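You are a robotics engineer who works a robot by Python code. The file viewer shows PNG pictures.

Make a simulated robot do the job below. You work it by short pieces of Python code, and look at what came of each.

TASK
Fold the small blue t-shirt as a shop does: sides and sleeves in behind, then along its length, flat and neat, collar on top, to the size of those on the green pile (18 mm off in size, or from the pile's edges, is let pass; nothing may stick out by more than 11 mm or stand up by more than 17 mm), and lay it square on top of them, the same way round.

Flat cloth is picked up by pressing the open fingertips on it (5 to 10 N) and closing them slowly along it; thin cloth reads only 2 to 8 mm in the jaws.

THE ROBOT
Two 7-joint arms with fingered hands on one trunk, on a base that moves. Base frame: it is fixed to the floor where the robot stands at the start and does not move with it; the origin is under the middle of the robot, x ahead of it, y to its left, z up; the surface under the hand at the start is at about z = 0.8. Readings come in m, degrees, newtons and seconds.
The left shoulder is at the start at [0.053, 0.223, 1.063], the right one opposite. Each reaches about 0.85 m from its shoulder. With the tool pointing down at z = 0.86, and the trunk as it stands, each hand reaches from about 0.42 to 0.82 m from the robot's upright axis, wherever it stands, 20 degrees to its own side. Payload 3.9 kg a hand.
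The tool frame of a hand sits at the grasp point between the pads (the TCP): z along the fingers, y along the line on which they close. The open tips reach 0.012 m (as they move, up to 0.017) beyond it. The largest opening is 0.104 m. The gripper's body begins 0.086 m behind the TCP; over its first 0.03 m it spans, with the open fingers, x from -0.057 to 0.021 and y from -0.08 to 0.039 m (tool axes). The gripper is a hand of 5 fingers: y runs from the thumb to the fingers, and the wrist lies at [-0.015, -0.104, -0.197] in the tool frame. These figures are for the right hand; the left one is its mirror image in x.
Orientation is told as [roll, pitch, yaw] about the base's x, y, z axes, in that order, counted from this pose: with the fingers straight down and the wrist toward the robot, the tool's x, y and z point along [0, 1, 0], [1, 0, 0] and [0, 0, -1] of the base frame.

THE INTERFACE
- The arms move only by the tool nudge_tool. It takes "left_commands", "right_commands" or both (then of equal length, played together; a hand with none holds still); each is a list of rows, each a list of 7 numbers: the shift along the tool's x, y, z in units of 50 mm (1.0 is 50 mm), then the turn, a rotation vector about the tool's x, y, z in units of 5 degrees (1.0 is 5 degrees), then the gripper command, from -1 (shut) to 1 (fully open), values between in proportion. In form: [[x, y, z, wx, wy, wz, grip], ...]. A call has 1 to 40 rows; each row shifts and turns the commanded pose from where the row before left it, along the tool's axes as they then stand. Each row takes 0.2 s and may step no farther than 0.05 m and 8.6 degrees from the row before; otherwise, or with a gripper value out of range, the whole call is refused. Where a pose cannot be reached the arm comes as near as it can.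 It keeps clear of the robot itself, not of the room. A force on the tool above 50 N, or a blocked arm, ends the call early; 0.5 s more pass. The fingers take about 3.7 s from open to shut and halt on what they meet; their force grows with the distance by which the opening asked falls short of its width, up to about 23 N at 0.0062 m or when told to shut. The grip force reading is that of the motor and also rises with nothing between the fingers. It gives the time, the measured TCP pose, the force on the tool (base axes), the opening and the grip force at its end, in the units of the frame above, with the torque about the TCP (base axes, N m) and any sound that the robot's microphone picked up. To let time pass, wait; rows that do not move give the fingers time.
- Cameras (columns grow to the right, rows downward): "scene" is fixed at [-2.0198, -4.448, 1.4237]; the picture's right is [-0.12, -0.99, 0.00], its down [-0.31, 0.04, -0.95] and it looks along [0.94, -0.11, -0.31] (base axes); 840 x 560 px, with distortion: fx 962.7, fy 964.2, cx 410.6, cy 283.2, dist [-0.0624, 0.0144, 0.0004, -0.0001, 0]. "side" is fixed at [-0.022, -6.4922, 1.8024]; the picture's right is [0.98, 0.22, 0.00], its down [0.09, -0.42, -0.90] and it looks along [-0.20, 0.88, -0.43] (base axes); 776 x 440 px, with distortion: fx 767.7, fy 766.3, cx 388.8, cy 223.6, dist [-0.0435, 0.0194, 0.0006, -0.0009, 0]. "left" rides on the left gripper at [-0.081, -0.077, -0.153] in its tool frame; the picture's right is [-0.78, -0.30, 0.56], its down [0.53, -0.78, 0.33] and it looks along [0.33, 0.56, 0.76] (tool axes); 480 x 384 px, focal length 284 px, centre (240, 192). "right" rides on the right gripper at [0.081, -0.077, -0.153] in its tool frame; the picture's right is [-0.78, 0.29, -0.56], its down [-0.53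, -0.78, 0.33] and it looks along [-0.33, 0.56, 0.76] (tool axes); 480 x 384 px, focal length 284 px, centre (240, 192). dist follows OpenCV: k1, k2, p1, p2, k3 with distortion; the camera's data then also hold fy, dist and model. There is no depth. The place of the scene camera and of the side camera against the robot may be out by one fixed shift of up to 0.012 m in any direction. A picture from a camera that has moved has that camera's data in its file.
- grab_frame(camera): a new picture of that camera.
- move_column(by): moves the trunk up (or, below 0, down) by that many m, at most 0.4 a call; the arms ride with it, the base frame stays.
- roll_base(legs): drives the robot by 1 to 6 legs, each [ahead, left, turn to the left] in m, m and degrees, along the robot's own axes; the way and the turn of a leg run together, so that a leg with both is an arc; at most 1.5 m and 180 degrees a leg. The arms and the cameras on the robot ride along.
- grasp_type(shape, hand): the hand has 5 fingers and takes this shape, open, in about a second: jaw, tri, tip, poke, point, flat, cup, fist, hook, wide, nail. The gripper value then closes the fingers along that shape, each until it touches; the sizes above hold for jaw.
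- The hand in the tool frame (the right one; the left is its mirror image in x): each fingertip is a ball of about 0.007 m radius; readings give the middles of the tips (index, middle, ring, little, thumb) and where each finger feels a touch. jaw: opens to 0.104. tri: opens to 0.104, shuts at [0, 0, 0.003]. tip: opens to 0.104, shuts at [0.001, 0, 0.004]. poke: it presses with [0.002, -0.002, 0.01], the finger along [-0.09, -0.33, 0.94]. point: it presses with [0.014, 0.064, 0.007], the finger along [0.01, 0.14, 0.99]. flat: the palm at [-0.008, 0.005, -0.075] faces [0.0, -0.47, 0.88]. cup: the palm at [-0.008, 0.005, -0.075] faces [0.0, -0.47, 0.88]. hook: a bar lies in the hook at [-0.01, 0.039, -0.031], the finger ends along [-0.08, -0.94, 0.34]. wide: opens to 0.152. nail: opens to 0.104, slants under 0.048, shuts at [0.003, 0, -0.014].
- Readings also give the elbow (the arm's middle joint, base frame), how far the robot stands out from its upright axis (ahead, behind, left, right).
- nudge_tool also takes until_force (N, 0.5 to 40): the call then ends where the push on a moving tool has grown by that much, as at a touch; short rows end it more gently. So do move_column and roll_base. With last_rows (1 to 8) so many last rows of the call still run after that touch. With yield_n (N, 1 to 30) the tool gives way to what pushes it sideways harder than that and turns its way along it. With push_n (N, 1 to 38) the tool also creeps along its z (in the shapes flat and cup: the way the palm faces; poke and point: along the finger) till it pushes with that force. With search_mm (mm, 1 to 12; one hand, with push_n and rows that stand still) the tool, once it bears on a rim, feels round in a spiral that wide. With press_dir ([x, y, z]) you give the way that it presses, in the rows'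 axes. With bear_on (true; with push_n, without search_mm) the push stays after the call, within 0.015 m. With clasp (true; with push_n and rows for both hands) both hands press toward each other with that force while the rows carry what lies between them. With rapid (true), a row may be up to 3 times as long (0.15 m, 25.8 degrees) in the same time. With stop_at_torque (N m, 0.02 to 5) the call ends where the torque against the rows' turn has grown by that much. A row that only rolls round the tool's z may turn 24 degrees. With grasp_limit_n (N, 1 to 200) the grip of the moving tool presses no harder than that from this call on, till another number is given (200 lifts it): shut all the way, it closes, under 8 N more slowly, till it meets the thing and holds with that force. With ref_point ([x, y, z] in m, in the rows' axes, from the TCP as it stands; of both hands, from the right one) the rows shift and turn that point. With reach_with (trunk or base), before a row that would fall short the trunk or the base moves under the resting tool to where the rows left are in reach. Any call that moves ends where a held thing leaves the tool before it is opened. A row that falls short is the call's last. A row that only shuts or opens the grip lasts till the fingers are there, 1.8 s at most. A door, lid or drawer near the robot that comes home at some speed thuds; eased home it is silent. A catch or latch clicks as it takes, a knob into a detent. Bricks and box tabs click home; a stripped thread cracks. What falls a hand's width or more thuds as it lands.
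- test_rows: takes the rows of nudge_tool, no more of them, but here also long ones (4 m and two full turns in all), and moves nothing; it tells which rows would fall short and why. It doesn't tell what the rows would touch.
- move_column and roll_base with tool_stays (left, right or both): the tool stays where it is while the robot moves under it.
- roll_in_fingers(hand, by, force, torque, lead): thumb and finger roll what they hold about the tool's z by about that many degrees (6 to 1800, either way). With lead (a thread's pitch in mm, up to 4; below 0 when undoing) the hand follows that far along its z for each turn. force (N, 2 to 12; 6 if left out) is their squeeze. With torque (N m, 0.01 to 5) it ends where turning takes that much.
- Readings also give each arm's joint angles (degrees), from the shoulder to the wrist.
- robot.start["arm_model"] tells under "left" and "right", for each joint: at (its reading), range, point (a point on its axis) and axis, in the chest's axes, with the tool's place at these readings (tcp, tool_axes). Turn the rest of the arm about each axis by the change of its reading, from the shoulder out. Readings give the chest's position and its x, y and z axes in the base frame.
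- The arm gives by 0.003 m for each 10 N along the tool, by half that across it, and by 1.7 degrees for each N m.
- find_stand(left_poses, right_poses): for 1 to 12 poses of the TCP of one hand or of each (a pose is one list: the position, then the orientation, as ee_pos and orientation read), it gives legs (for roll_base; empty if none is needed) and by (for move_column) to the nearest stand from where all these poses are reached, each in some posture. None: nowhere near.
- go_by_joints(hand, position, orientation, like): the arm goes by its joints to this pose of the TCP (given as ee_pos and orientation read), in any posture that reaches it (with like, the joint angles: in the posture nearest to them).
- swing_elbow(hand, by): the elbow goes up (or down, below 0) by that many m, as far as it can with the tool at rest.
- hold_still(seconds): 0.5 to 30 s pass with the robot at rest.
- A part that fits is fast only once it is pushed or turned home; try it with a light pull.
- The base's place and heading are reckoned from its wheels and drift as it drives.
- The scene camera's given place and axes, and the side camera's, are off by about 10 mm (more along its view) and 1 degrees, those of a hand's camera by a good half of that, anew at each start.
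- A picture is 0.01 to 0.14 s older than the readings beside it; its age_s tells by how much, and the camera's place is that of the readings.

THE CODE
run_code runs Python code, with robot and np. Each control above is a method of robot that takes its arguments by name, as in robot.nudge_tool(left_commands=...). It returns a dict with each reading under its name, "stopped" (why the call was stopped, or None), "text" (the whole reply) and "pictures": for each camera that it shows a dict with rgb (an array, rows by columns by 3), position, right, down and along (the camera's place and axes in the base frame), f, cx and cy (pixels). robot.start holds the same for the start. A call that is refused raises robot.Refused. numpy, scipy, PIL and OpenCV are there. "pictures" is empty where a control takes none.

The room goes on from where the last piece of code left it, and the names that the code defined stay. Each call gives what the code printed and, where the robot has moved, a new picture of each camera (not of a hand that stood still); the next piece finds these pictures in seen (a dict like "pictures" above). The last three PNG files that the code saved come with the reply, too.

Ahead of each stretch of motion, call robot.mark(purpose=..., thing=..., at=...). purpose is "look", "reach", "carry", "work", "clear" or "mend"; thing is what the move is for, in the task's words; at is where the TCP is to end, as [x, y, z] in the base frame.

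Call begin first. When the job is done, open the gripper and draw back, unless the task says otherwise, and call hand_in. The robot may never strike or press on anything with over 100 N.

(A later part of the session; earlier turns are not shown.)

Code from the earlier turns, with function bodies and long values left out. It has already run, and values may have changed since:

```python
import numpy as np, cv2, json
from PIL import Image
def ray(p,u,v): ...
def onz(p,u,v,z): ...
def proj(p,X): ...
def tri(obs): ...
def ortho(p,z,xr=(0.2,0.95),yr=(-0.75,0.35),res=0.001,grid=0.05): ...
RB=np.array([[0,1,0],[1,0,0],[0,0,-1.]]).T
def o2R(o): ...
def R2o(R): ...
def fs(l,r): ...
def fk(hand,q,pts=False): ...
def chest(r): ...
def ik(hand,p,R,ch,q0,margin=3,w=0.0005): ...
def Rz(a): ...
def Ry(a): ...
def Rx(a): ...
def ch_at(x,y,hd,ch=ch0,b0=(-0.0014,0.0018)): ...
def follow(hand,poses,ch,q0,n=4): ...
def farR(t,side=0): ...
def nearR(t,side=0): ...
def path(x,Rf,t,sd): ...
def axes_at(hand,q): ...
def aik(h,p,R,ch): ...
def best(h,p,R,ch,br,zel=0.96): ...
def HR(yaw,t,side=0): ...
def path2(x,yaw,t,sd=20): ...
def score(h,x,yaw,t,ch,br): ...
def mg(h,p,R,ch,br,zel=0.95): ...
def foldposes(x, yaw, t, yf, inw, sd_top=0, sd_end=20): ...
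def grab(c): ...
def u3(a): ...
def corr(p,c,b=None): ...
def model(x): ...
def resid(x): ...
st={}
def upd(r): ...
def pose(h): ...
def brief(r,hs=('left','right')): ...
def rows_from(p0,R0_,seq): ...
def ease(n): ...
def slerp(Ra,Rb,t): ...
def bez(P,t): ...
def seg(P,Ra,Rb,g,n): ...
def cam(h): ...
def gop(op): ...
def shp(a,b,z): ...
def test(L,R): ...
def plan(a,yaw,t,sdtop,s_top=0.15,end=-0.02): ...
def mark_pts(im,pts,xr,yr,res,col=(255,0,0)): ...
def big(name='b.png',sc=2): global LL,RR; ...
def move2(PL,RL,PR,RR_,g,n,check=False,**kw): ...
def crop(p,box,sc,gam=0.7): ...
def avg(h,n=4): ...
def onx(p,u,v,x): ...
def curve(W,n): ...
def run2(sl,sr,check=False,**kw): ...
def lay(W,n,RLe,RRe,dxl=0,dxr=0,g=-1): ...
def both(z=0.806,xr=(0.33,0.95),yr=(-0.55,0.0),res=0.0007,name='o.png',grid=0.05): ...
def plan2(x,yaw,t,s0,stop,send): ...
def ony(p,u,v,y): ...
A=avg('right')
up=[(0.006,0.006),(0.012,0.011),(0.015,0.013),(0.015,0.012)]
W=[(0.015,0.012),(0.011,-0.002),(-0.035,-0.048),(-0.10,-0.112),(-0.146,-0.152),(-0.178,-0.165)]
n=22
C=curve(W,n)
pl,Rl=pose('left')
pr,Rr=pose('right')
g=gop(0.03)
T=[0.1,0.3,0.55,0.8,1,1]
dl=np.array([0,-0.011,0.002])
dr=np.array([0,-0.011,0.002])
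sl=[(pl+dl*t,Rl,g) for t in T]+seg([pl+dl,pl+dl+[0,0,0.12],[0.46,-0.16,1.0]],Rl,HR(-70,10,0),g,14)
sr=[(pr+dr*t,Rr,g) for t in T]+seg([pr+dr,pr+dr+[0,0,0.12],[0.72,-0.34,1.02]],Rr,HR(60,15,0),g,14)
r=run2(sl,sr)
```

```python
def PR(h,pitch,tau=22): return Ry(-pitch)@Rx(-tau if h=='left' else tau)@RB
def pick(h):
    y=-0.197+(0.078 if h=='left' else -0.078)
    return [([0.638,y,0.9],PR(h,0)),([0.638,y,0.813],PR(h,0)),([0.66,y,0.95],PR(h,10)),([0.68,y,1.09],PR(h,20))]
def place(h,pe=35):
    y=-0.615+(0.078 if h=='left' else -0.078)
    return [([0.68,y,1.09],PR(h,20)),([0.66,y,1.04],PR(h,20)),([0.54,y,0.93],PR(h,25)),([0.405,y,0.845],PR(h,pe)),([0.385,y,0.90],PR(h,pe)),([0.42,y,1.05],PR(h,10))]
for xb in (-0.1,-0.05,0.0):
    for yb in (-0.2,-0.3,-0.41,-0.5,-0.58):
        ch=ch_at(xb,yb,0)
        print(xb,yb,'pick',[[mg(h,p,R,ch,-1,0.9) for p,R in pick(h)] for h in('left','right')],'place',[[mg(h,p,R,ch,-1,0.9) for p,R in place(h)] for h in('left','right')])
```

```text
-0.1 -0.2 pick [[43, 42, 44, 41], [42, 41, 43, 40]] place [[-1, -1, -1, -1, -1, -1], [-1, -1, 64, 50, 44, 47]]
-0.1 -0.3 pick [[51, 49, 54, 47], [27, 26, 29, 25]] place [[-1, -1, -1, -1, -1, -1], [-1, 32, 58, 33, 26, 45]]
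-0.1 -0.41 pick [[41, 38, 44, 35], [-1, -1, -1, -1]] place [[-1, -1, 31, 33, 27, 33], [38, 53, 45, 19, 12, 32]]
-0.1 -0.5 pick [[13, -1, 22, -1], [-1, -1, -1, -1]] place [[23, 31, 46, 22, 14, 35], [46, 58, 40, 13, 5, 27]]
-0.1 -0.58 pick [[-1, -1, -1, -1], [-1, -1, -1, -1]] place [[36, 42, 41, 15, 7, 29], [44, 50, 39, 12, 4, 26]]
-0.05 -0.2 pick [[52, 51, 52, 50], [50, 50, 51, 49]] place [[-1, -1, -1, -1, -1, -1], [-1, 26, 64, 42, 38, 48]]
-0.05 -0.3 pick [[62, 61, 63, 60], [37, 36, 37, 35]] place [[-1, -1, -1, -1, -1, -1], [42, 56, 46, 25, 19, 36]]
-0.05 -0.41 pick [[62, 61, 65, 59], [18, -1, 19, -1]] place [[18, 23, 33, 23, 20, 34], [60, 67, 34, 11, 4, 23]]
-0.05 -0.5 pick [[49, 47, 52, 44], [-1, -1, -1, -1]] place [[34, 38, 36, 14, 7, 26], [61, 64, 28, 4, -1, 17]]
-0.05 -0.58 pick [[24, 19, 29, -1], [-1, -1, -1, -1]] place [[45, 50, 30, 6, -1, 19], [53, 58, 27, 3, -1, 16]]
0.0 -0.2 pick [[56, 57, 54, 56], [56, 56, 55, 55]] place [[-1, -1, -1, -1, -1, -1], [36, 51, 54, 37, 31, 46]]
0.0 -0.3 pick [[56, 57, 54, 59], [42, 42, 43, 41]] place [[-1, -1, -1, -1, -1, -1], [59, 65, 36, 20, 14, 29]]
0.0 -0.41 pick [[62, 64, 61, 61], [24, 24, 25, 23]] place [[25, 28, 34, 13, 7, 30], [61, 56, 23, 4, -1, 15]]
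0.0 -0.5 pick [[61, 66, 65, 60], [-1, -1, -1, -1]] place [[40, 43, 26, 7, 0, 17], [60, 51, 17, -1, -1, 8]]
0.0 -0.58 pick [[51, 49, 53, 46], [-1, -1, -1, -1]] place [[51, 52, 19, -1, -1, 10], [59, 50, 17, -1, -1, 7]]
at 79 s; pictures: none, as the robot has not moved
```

```python
def leg(x,y,hd):
    x0,y0,h0=st['robot x, y, heading'];t=hd-h0;k=np.sinc(np.radians(t)/2/np.pi)
    v=Rz(-(h0+t/2))@np.array([x-x0,y-y0,0])/k
    return [float(v[0]),float(v[1]),float(t)]
c2=ch_at(0.02,-0.27,0)
print([mg(h,*pose(h),c2,-1,0.9) for h in('left','right')],leg(0.02,-0.27,0))
robot.mark(purpose="reach",thing="small blue t-shirt, middle of its length",at=[0.638,-0.12,0.9])
r=robot.roll_base(legs=[leg(0.02,-0.27,0)],tool_stays='both');brief(r);print(r['robot x, y, heading'],r['chest position'])
big();both(0.812,yr=(-0.42,0.02))
```

```text
[24, 44] [-0.015769849033296462, 0.03607267284623582, -34.2]
t 84.6 stopped None
  left [0.4577, -0.1551, 1.0001] [9.5, -3.4, -69.7] F [-0.1, 0.0, -0.3] op 0.0317 gf 0.1 q [105.7, 53.3, -72.2, 119.8, 98.1, -67.2, -3.4] el [0.277, 0.207, 1.094]
  right [0.7205, -0.3324, 1.0203] [-12.9, -7.2, 61.8] F [0.1, 0.5, 0.1] op 0.0317 gf 0.0 q [97.2, 16.8, -53.6, 56.5, 76.7, -73.5, -30.2] el [0.397, -0.568, 1.066]
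[0.023, -0.2678, 0.9] [0.038, -0.2699, 1.068]
at 85 s; pictures: scene, right, left, side, b.png, o.png
```

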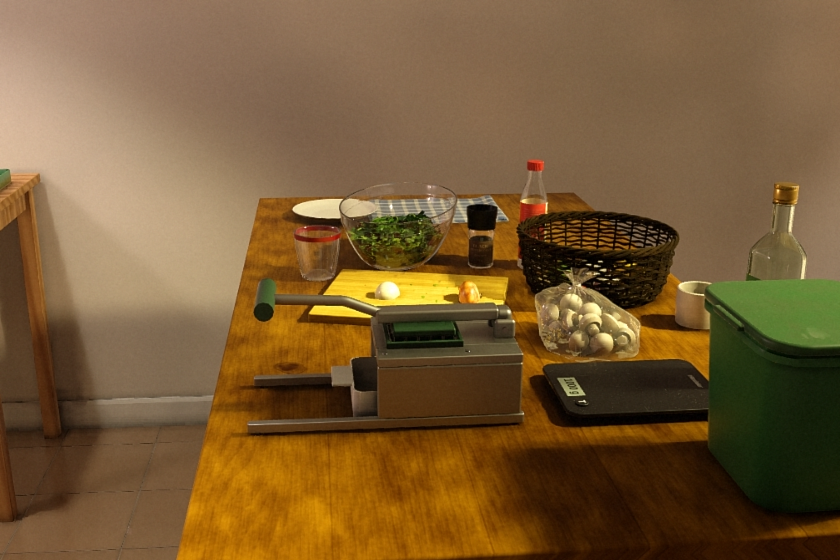

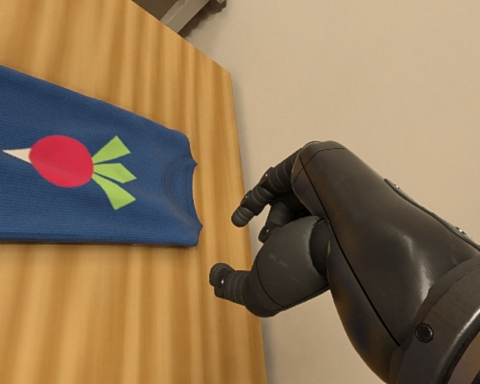

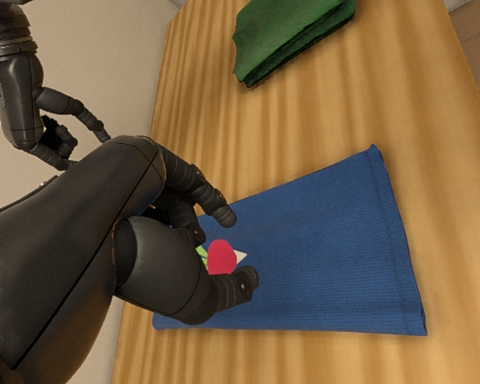

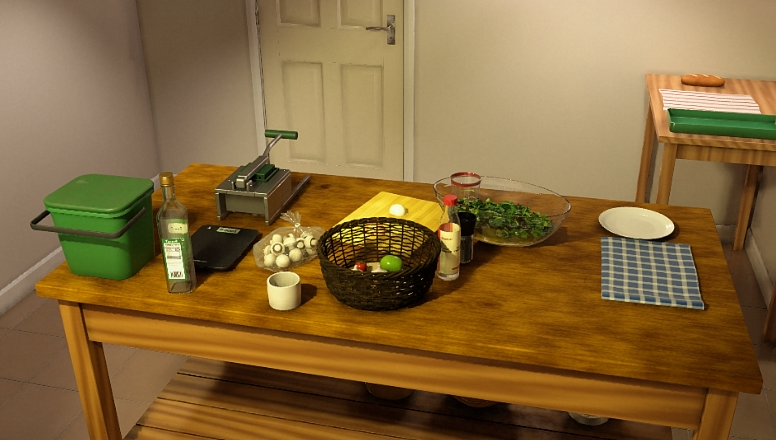

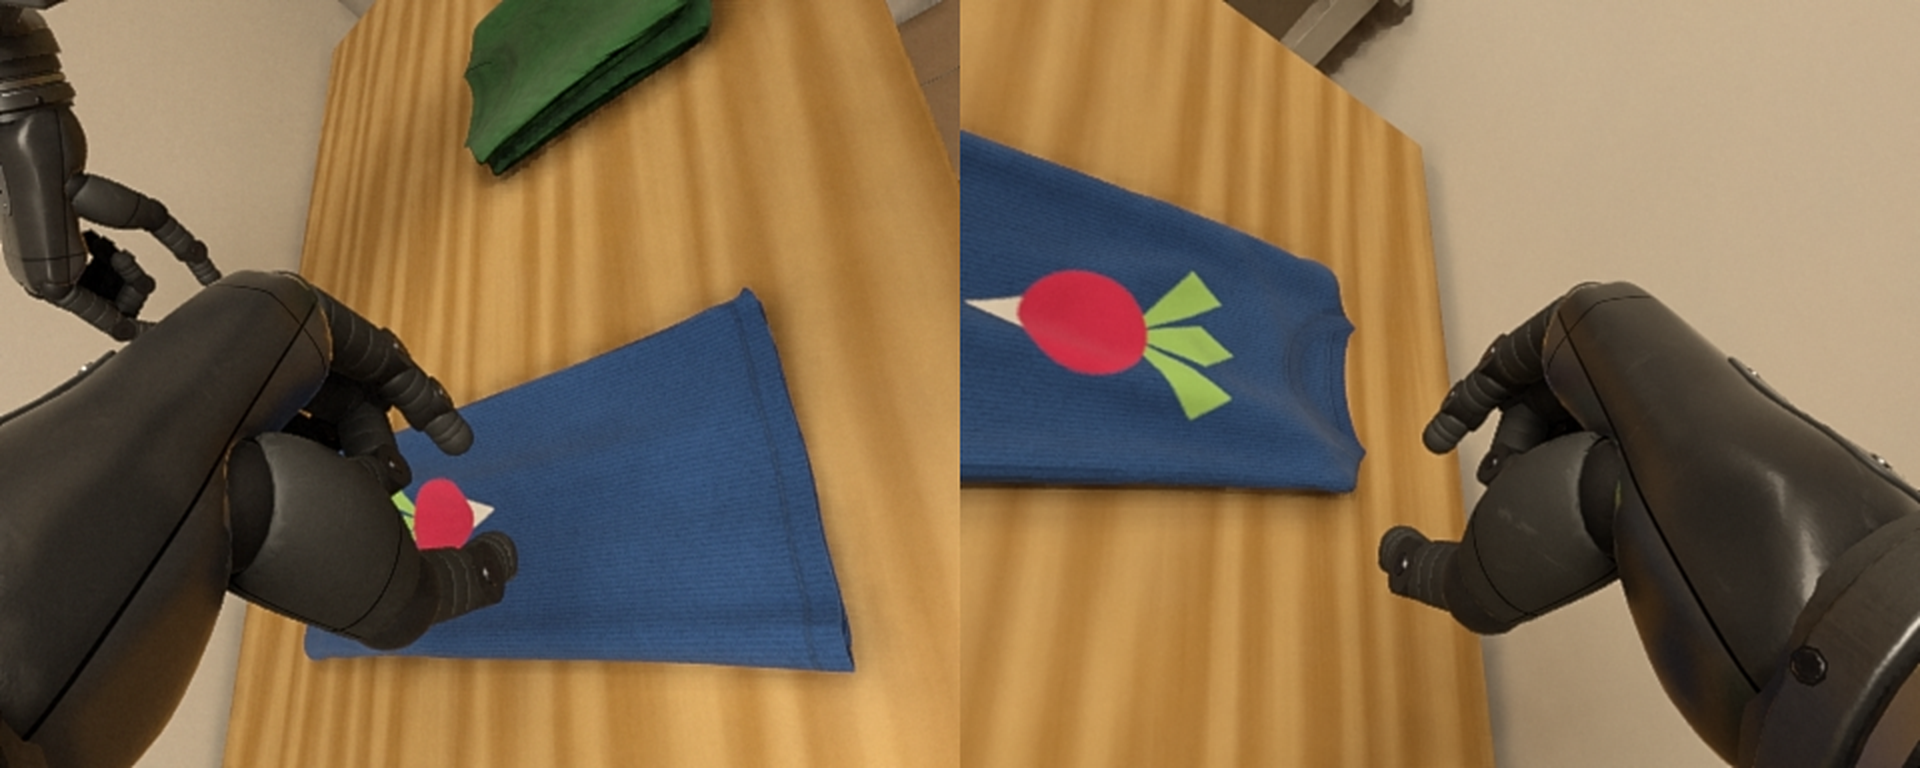

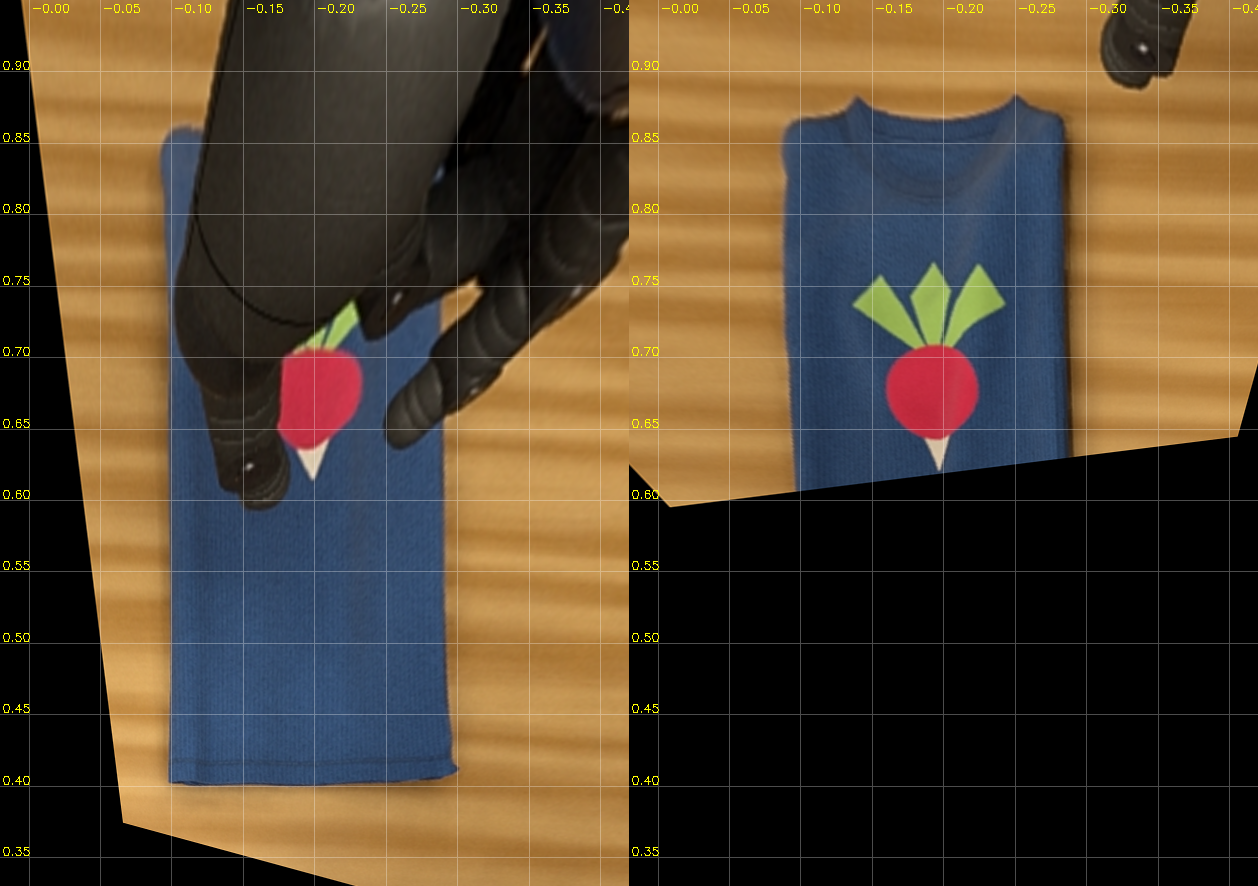

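```python
g5=gop(0.042)
def PR2(h,pitch,tau=22,yaw=0.8): return Rz(yaw)@PR(h,pitch,tau)
robot.mark(purpose="reach",thing="small blue t-shirt, middle of its length",at=[0.637,-0.115,0.86])
r=move2([[0.60,-0.09,0.98],[0.637,-0.115,0.865]],PR2('left',0),[[0.66,-0.31,0.98],[0.639,-0.272,0.865]],PR2('right',0),g5,15)
if r: big();both(0.812,xr=(0.45,0.92),yr=(-0.38,-0.02),res=0.0005,grid=0.02);print(st['left_fingertips'],st['right_fingertips'])
```

```text
t 88.8 stopped None
  left [0.6376, -0.1159, 0.8649] [-21.8, 0.1, 0.6] F [0.9, -0.5, -0.7] op 0.042 gf 0.0 q [90.7, 45.8, -81.8, 94.2, 66.8, -54.0, 60.5] el [0.309, 0.177, 1.032]
  right [0.6388, -0.2736, 0.8642] [21.8, 0.0, 0.5] F [0.2, -0.6, -1.4] op 0.0414 gf 0.0 q [73.7, 21.6, -57.0, 90.2, 44.0, -74.5, 63.5] el [0.365, -0.594, 0.941]
  | left joints allow a turn about the tool's z of: [110.0, -130.0]
  | right joints allow a turn about the tool's z of: [110.0, -110.0]
[[-0.0004, 0.028, 0.0044], [0.0088, -0.0042, -0.047], [0.0254, -0.0063, -0.0559], [0.0359, -0.0093, -0.0626], [0.0001, -0.0291, 0.0026]] [[0.0, 0.0273, 0.0034], [-0.0086, -0.0042, -0.0474], [-0.0251, -0.0073, -0.0564], [-0.0362, -0.0075, -0.0623], [0.0002, -0.0285, 0.0025]]
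at 89 s; pictures: scene, right, left, side, b.png, o.png
```

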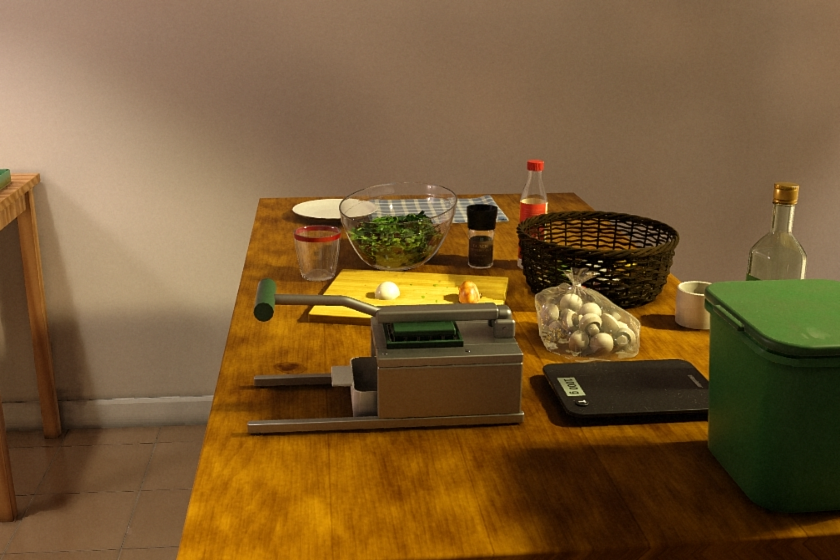

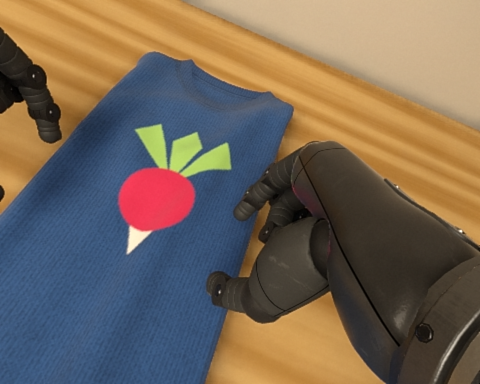

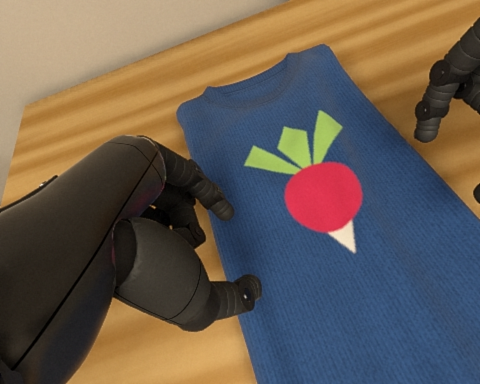

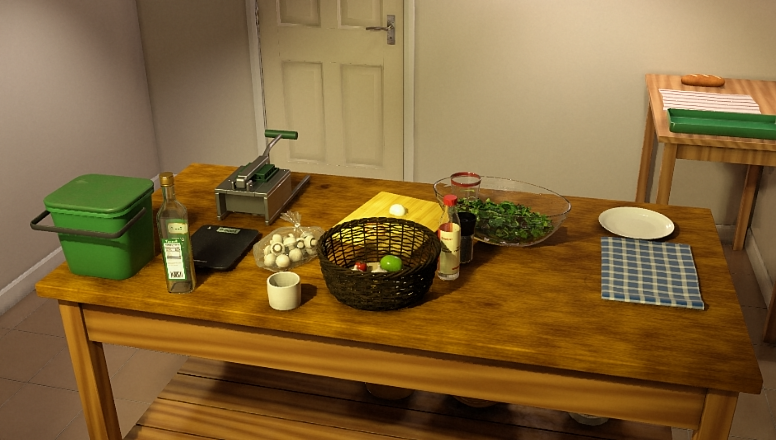

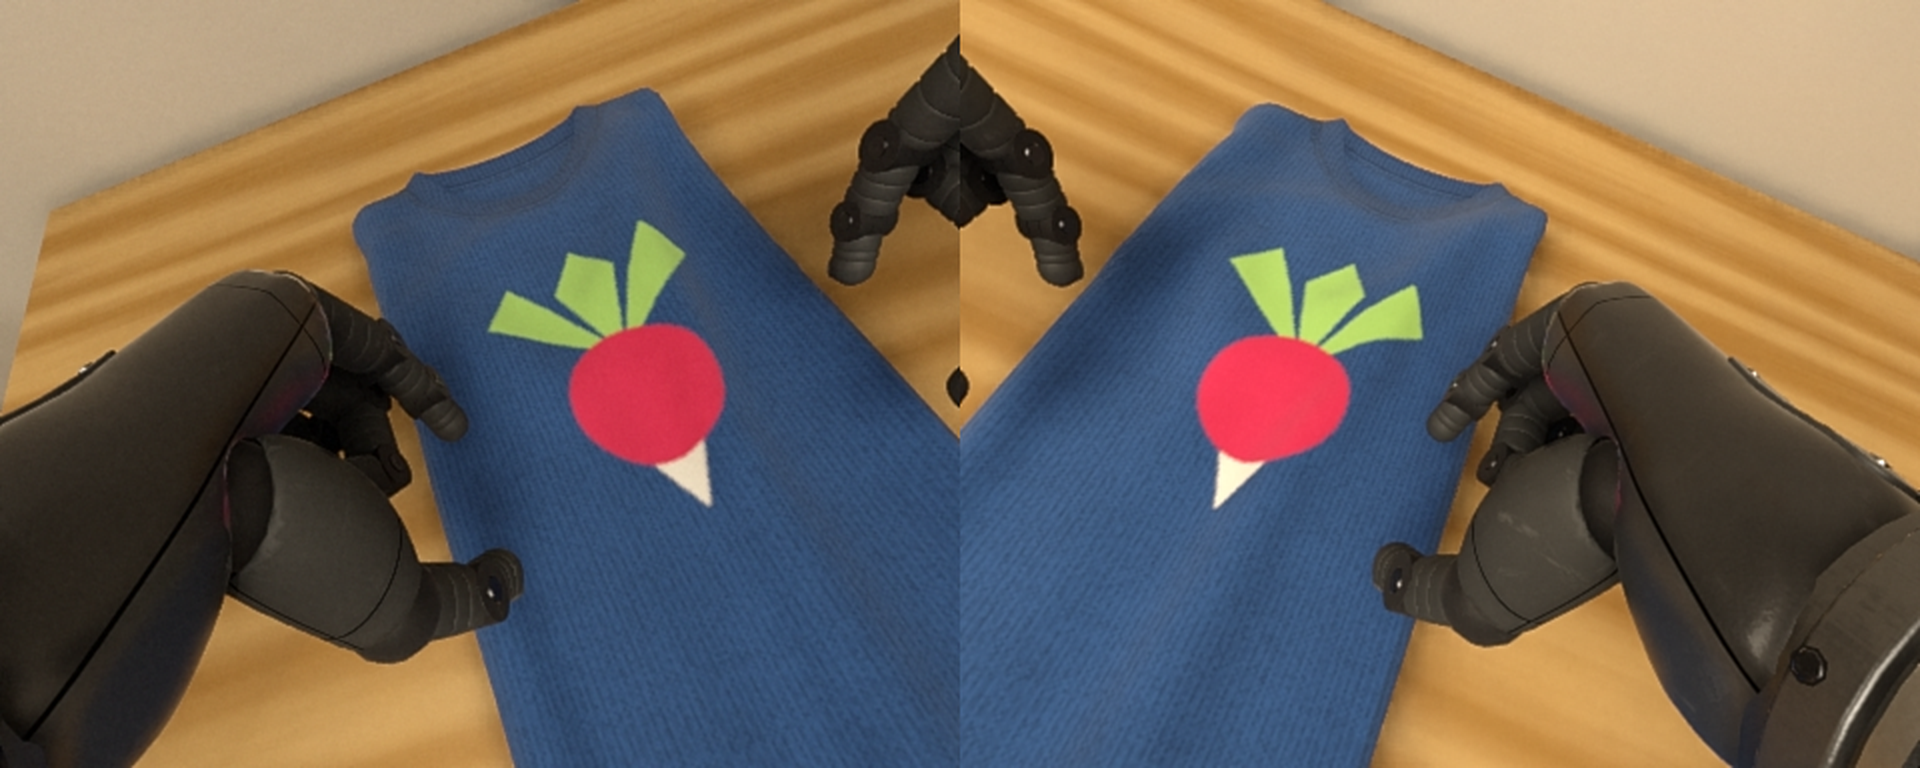

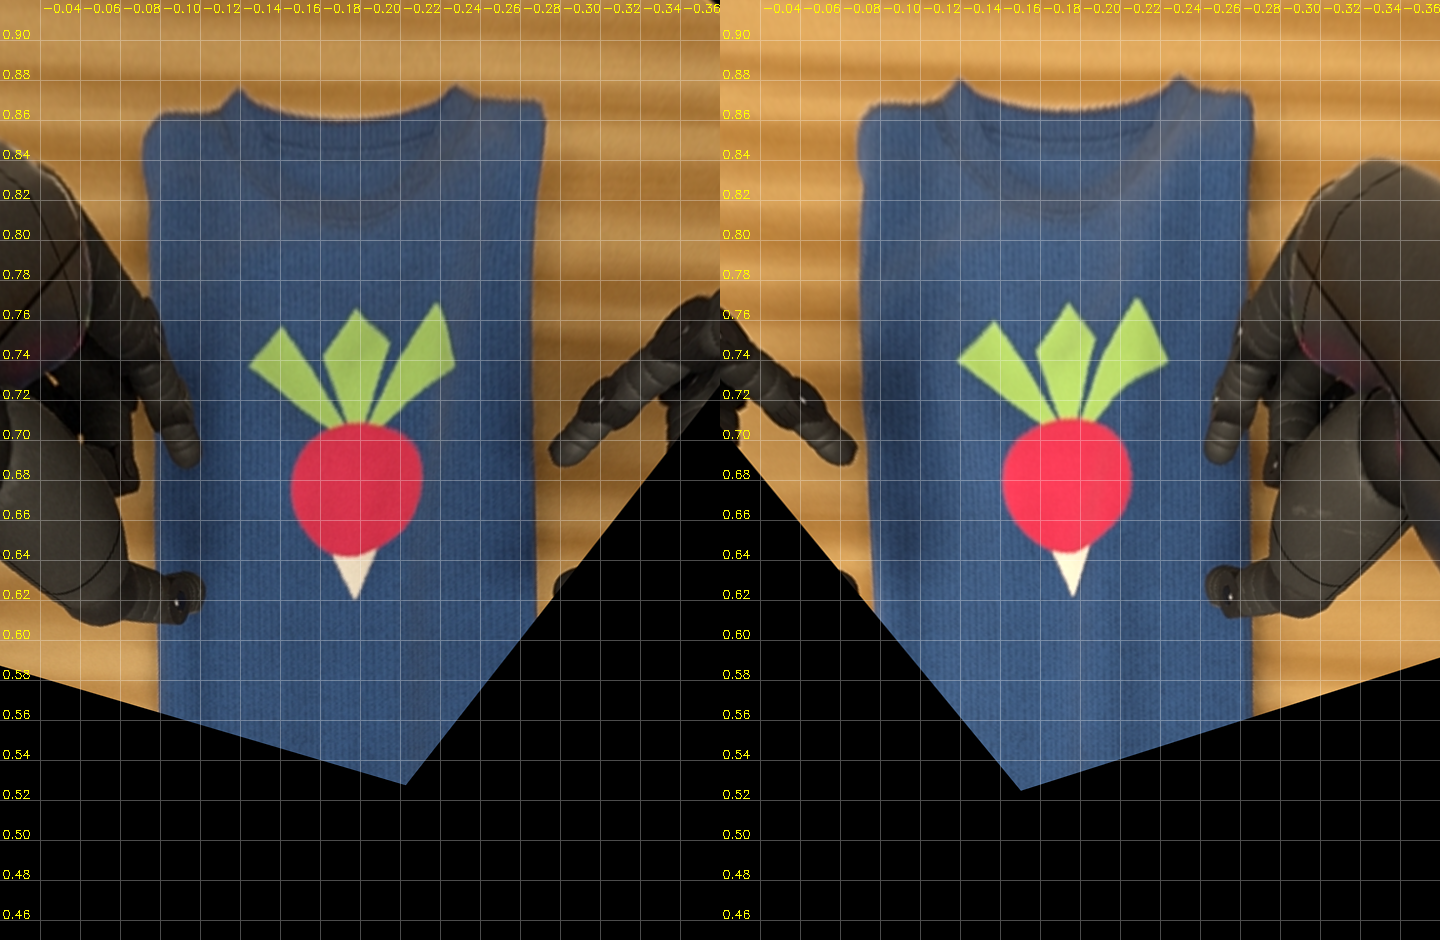

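```python
robot.mark(purpose="work",thing="small blue t-shirt, pinch at mid-length",at=[0.638,-0.115,0.813])
r=move2([[0.6375,-0.115,0.84],[0.6375,-0.115,0.8155]],PR2('left',0.0),[[0.6395,-0.269,0.84],[0.6395,-0.269,0.8155]],PR2('right',0.0),g5,8)
z7=[[0,0,0,0,0,0,g5]]*4
r=robot.nudge_tool(left_commands=z7,right_commands=z7,push_n=8);brief(r)
big()
```

```text
t 90.8 stopped None
  left [0.6377, -0.1154, 0.8161] [-22.4, 0.2, 1.1] F [0.6, -0.6, -0.5] op 0.0422 gf 0.1 q [85.1, 45.4, -82.6, 92.9, 62.2, -49.2, 62.0] el [0.307, 0.176, 1.008]
  right [0.6401, -0.2689, 0.8163] [22.3, 0.0, 1.1] F [-0.5, -0.5, -0.5] op 0.0416 gf 0.0 q [68.9, 21.1, -58.3, 88.1, 40.7, -68.9, 62.7] el [0.355, -0.591, 0.917]
  | left joints allow a turn about the tool's z of: [110.0, -130.0]
  | right joints allow a turn about the tool's z of: [100.0, -110.0]
t 92.3 stopped None
  left [0.6381, -0.1179, 0.8145] [-22.5, 0.1, 1.1] F [0.3, 2.5, 9.5] op 0.0384 gf 0.0 q [84.7, 44.8, -82.5, 92.2, 61.9, -48.9, 62.0] el [0.309, 0.173, 1.006]
  right [0.64, -0.2667, 0.8144] [22.4, -0.5, 1.1] F [-0.8, -2.9, 7.5] op 0.0412 gf 0.1 q [68.5, 20.7, -58.4, 87.6, 40.0, -68.1, 62.8] el [0.354, -0.589, 0.915]
  | left joints allow a turn about the tool's z of: [110.0, -130.0]
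  | right joints allow a turn about the tool's z of: [100.0, -110.0]
at 93 s; pictures: scene, right, left, side, b.png
```

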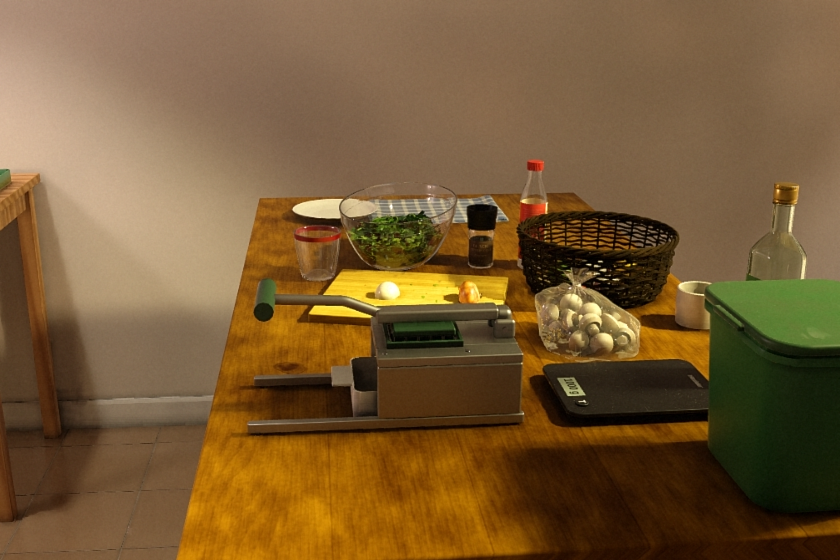

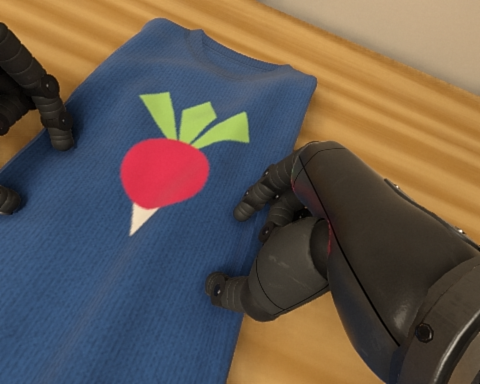

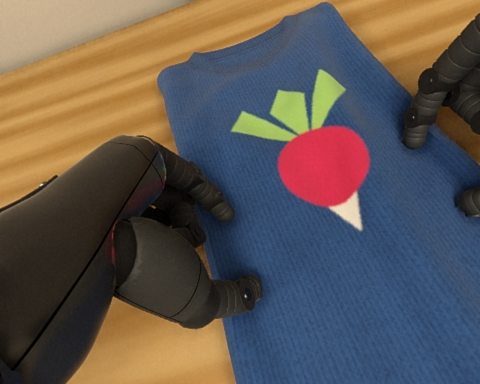

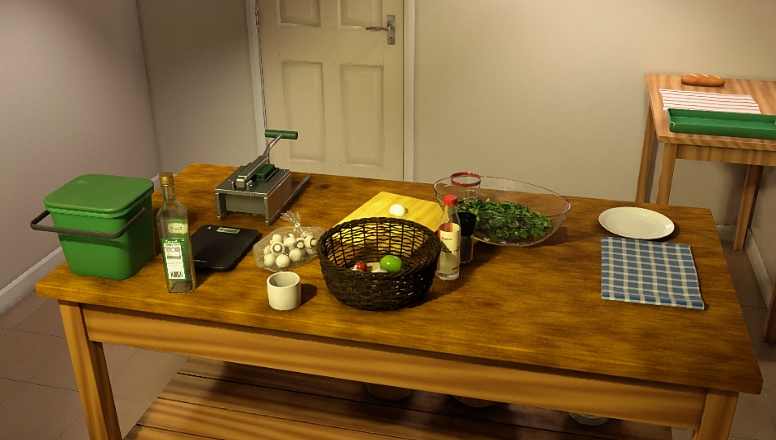

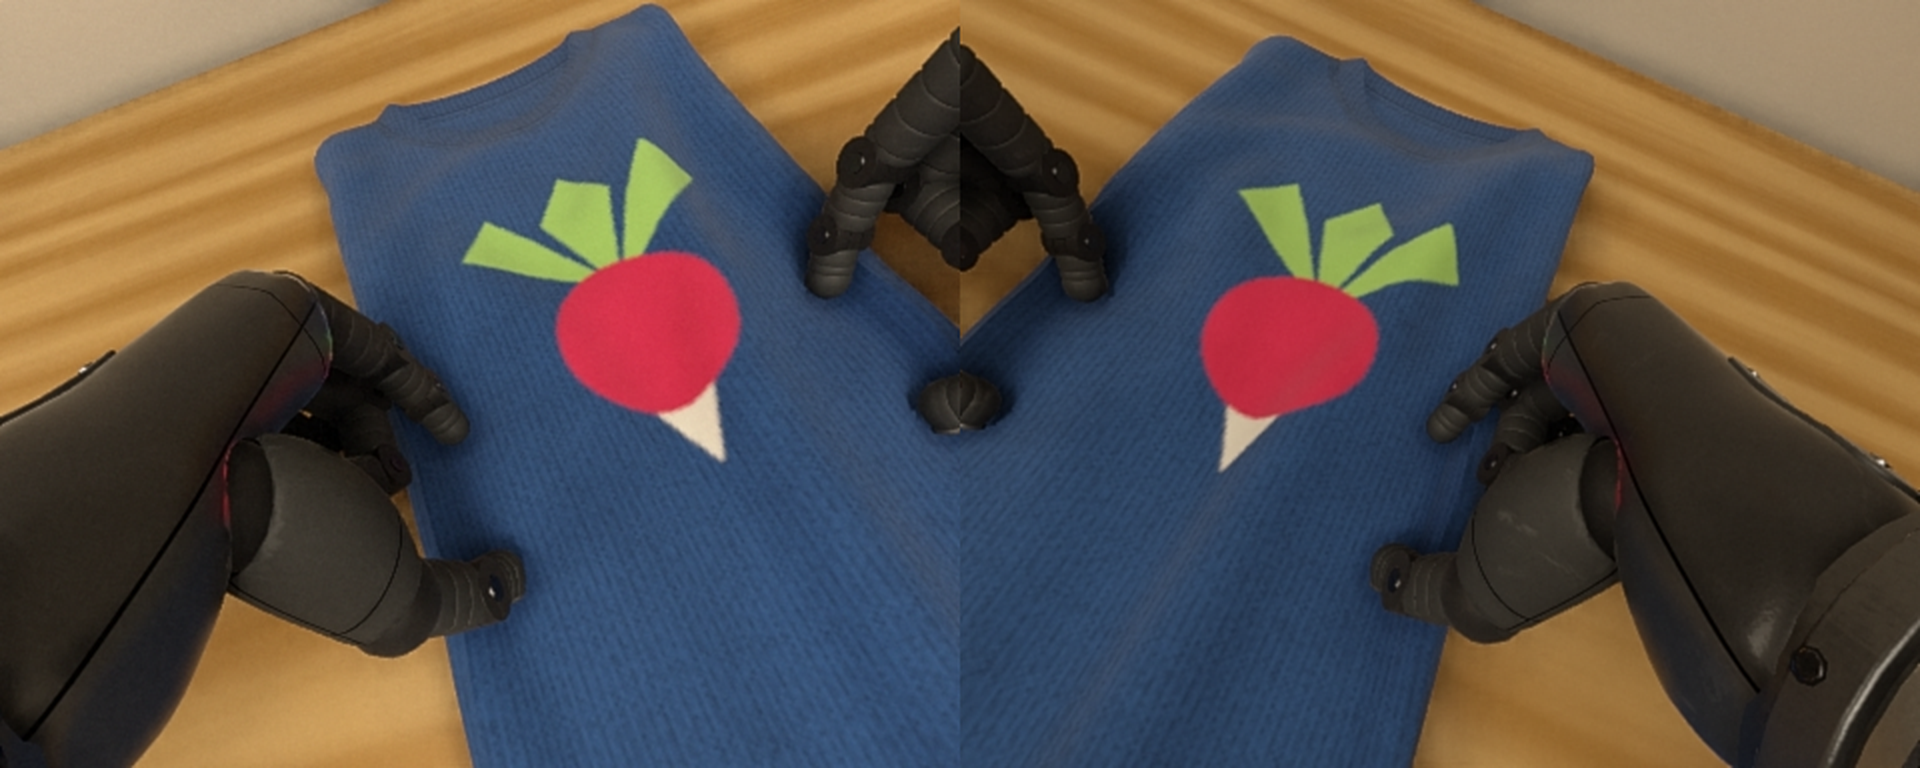

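```python
rw=[[0,0,0,0,0,0,float(g)] for g in list(np.linspace(g5,-1,9)[1:])+[-1]]
r=robot.nudge_tool(left_commands=rw,right_commands=rw,push_n=8);brief(r);print(r['left_fingertips'],r['right_fingertips'])
big()
```

```text
t 97.0 stopped None
  left [0.6384, -0.1202, 0.812] [-22.4, -0.7, 1.1] F [0.7, 0.4, 10.0] op 0.0103 gf 24.0 q [84.1, 44.7, -82.5, 92.6, 60.2, -48.4, 62.9] el [0.309, 0.1719, 1.004]
  right [0.6404, -0.2643, 0.8126] [22.6, -0.5, 1.1] F [-0.9, -1.1, 9.3] op 0.0097 gf 22.8 q [68.3, 20.4, -58.4, 87.2, 39.8, -67.7, 62.7] el [0.355, -0.587, 0.914]
  | left joints allow a turn about the tool's z of: [110.0, -130.0]
  | right joints allow a turn about the tool's z of: [100.0, -110.0]
[[-0.0016, 0.0101, 0.0033], [0.0094, -0.0018, -0.0579], [0.0251, -0.0057, -0.0648], [0.0372, -0.0049, -0.0704], [-0.0034, -0.0067, 0.0004]] [[0.0017, 0.0083, 0.0032], [-0.0076, -0.0021, -0.0592], [-0.0251, -0.0043, -0.0658], [-0.0374, -0.0043, -0.0699], [0.0007, -0.0076, 0.0009]]
at 97 s; pictures: scene, right, left, side, b.png
```

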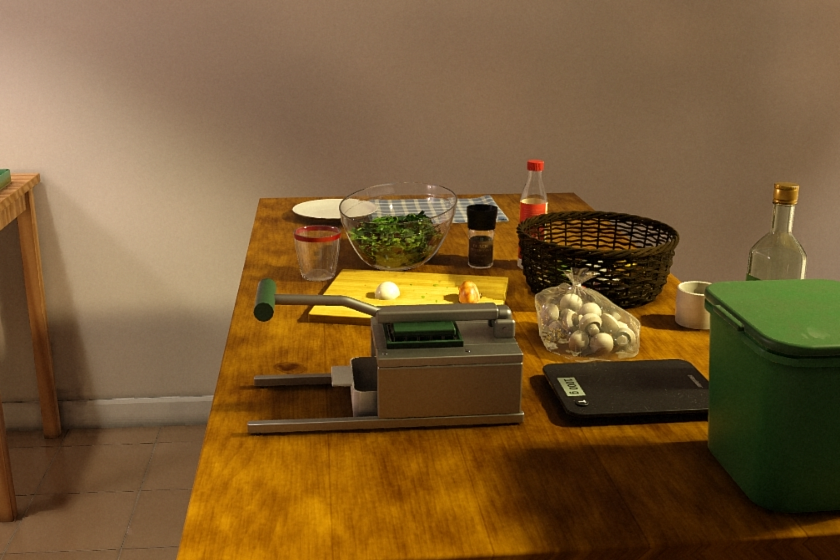

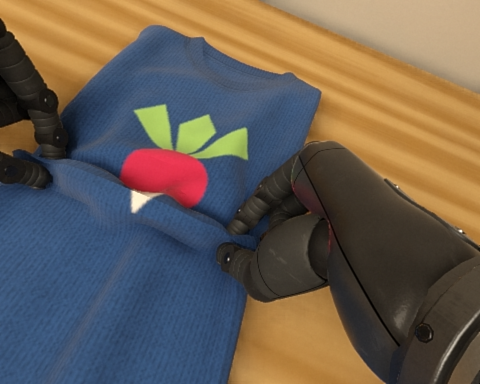

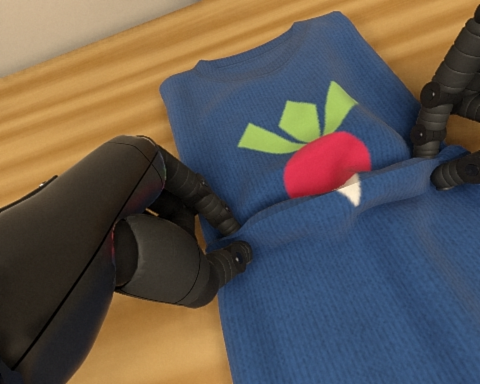

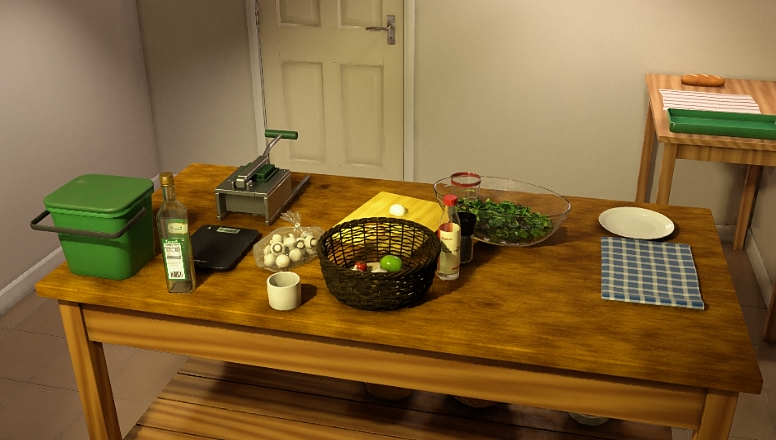

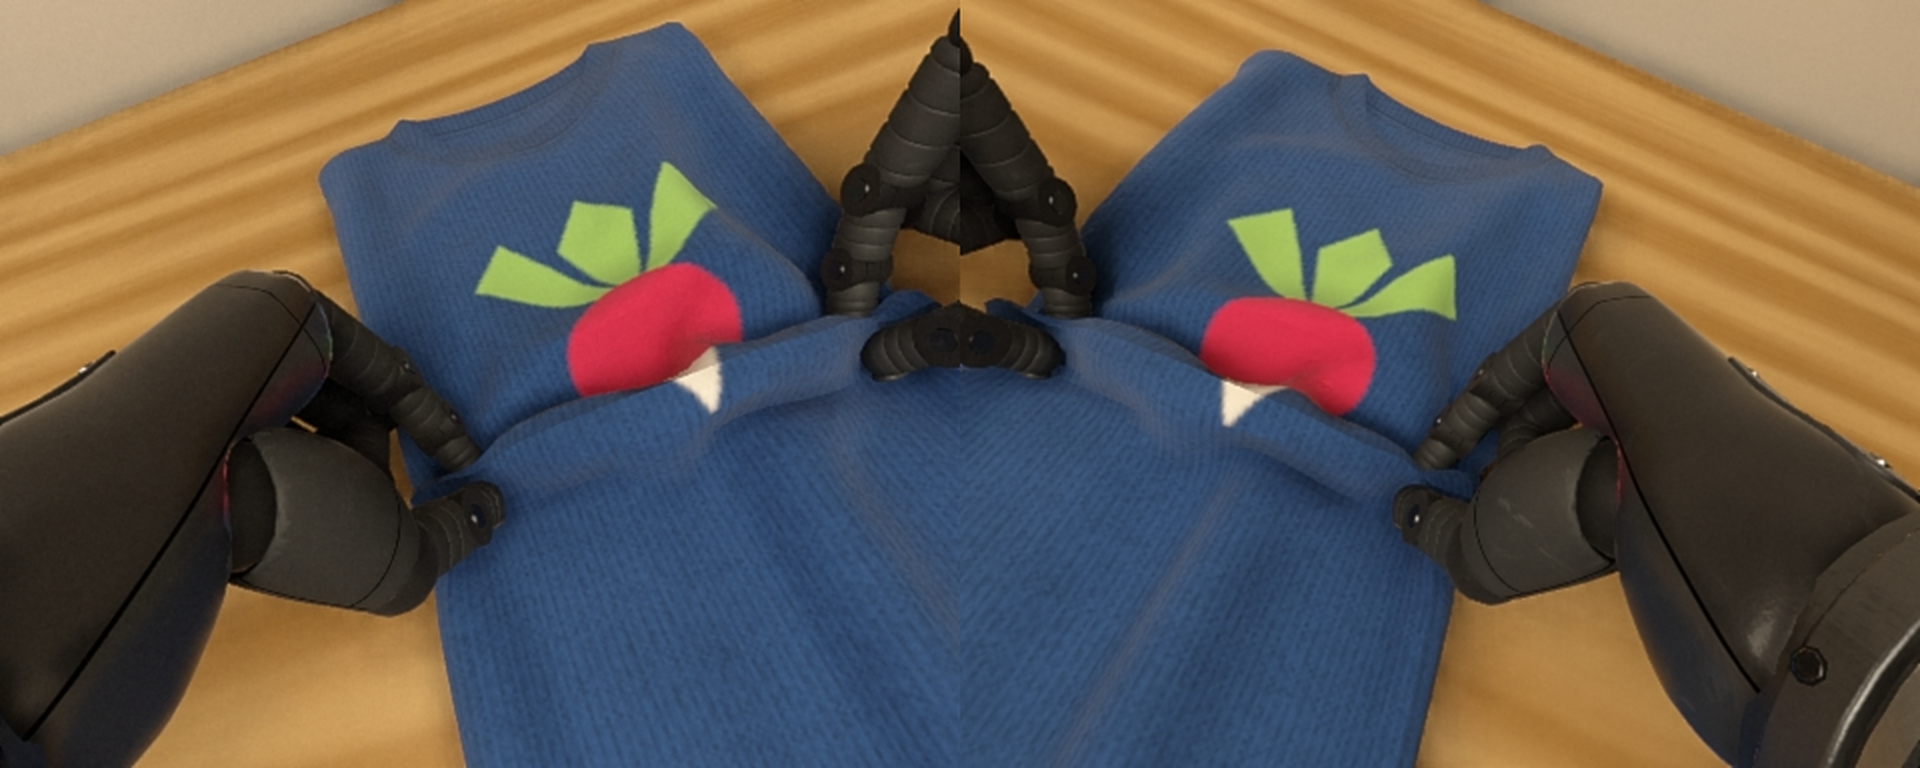

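```python
robot.mark(purpose="work",thing="small blue t-shirt, fold along its length",at=[0.70,-0.114,1.09])
r=move2([[0.64,-0.114,0.85],[0.67,-0.1135,0.915]],PR2('left',7),[[0.642,-0.270,0.85],[0.672,-0.2705,0.915]],PR2('right',7),-1,10)
big()
```

```text
t 99.5 stopped None
  left [0.6702, -0.1137, 0.9089] [-22.0, -6.1, 0.6] F [0.7, -0.4, -1.2] op 0.0078 gf 23.3 q [92.8, 44.1, -78.8, 90.5, 65.6, -53.2, 57.6] el [0.317, 0.17, 1.04]
  right [0.6721, -0.2694, 0.9074] [21.6, -6.6, 1.0] F [-0.5, -0.4, -1.8] op 0.0089 gf 22.8 q [77.0, 19.0, -54.7, 86.3, 41.0, -72.7, 59.7] el [0.376, -0.58, 0.956]
  | left joints allow a turn about the tool's z of: [100.0, -120.0]
  | right joints allow a turn about the tool's z of: [100.0, -110.0]
at 100 s; pictures: scene, right, left, side, b.png
```

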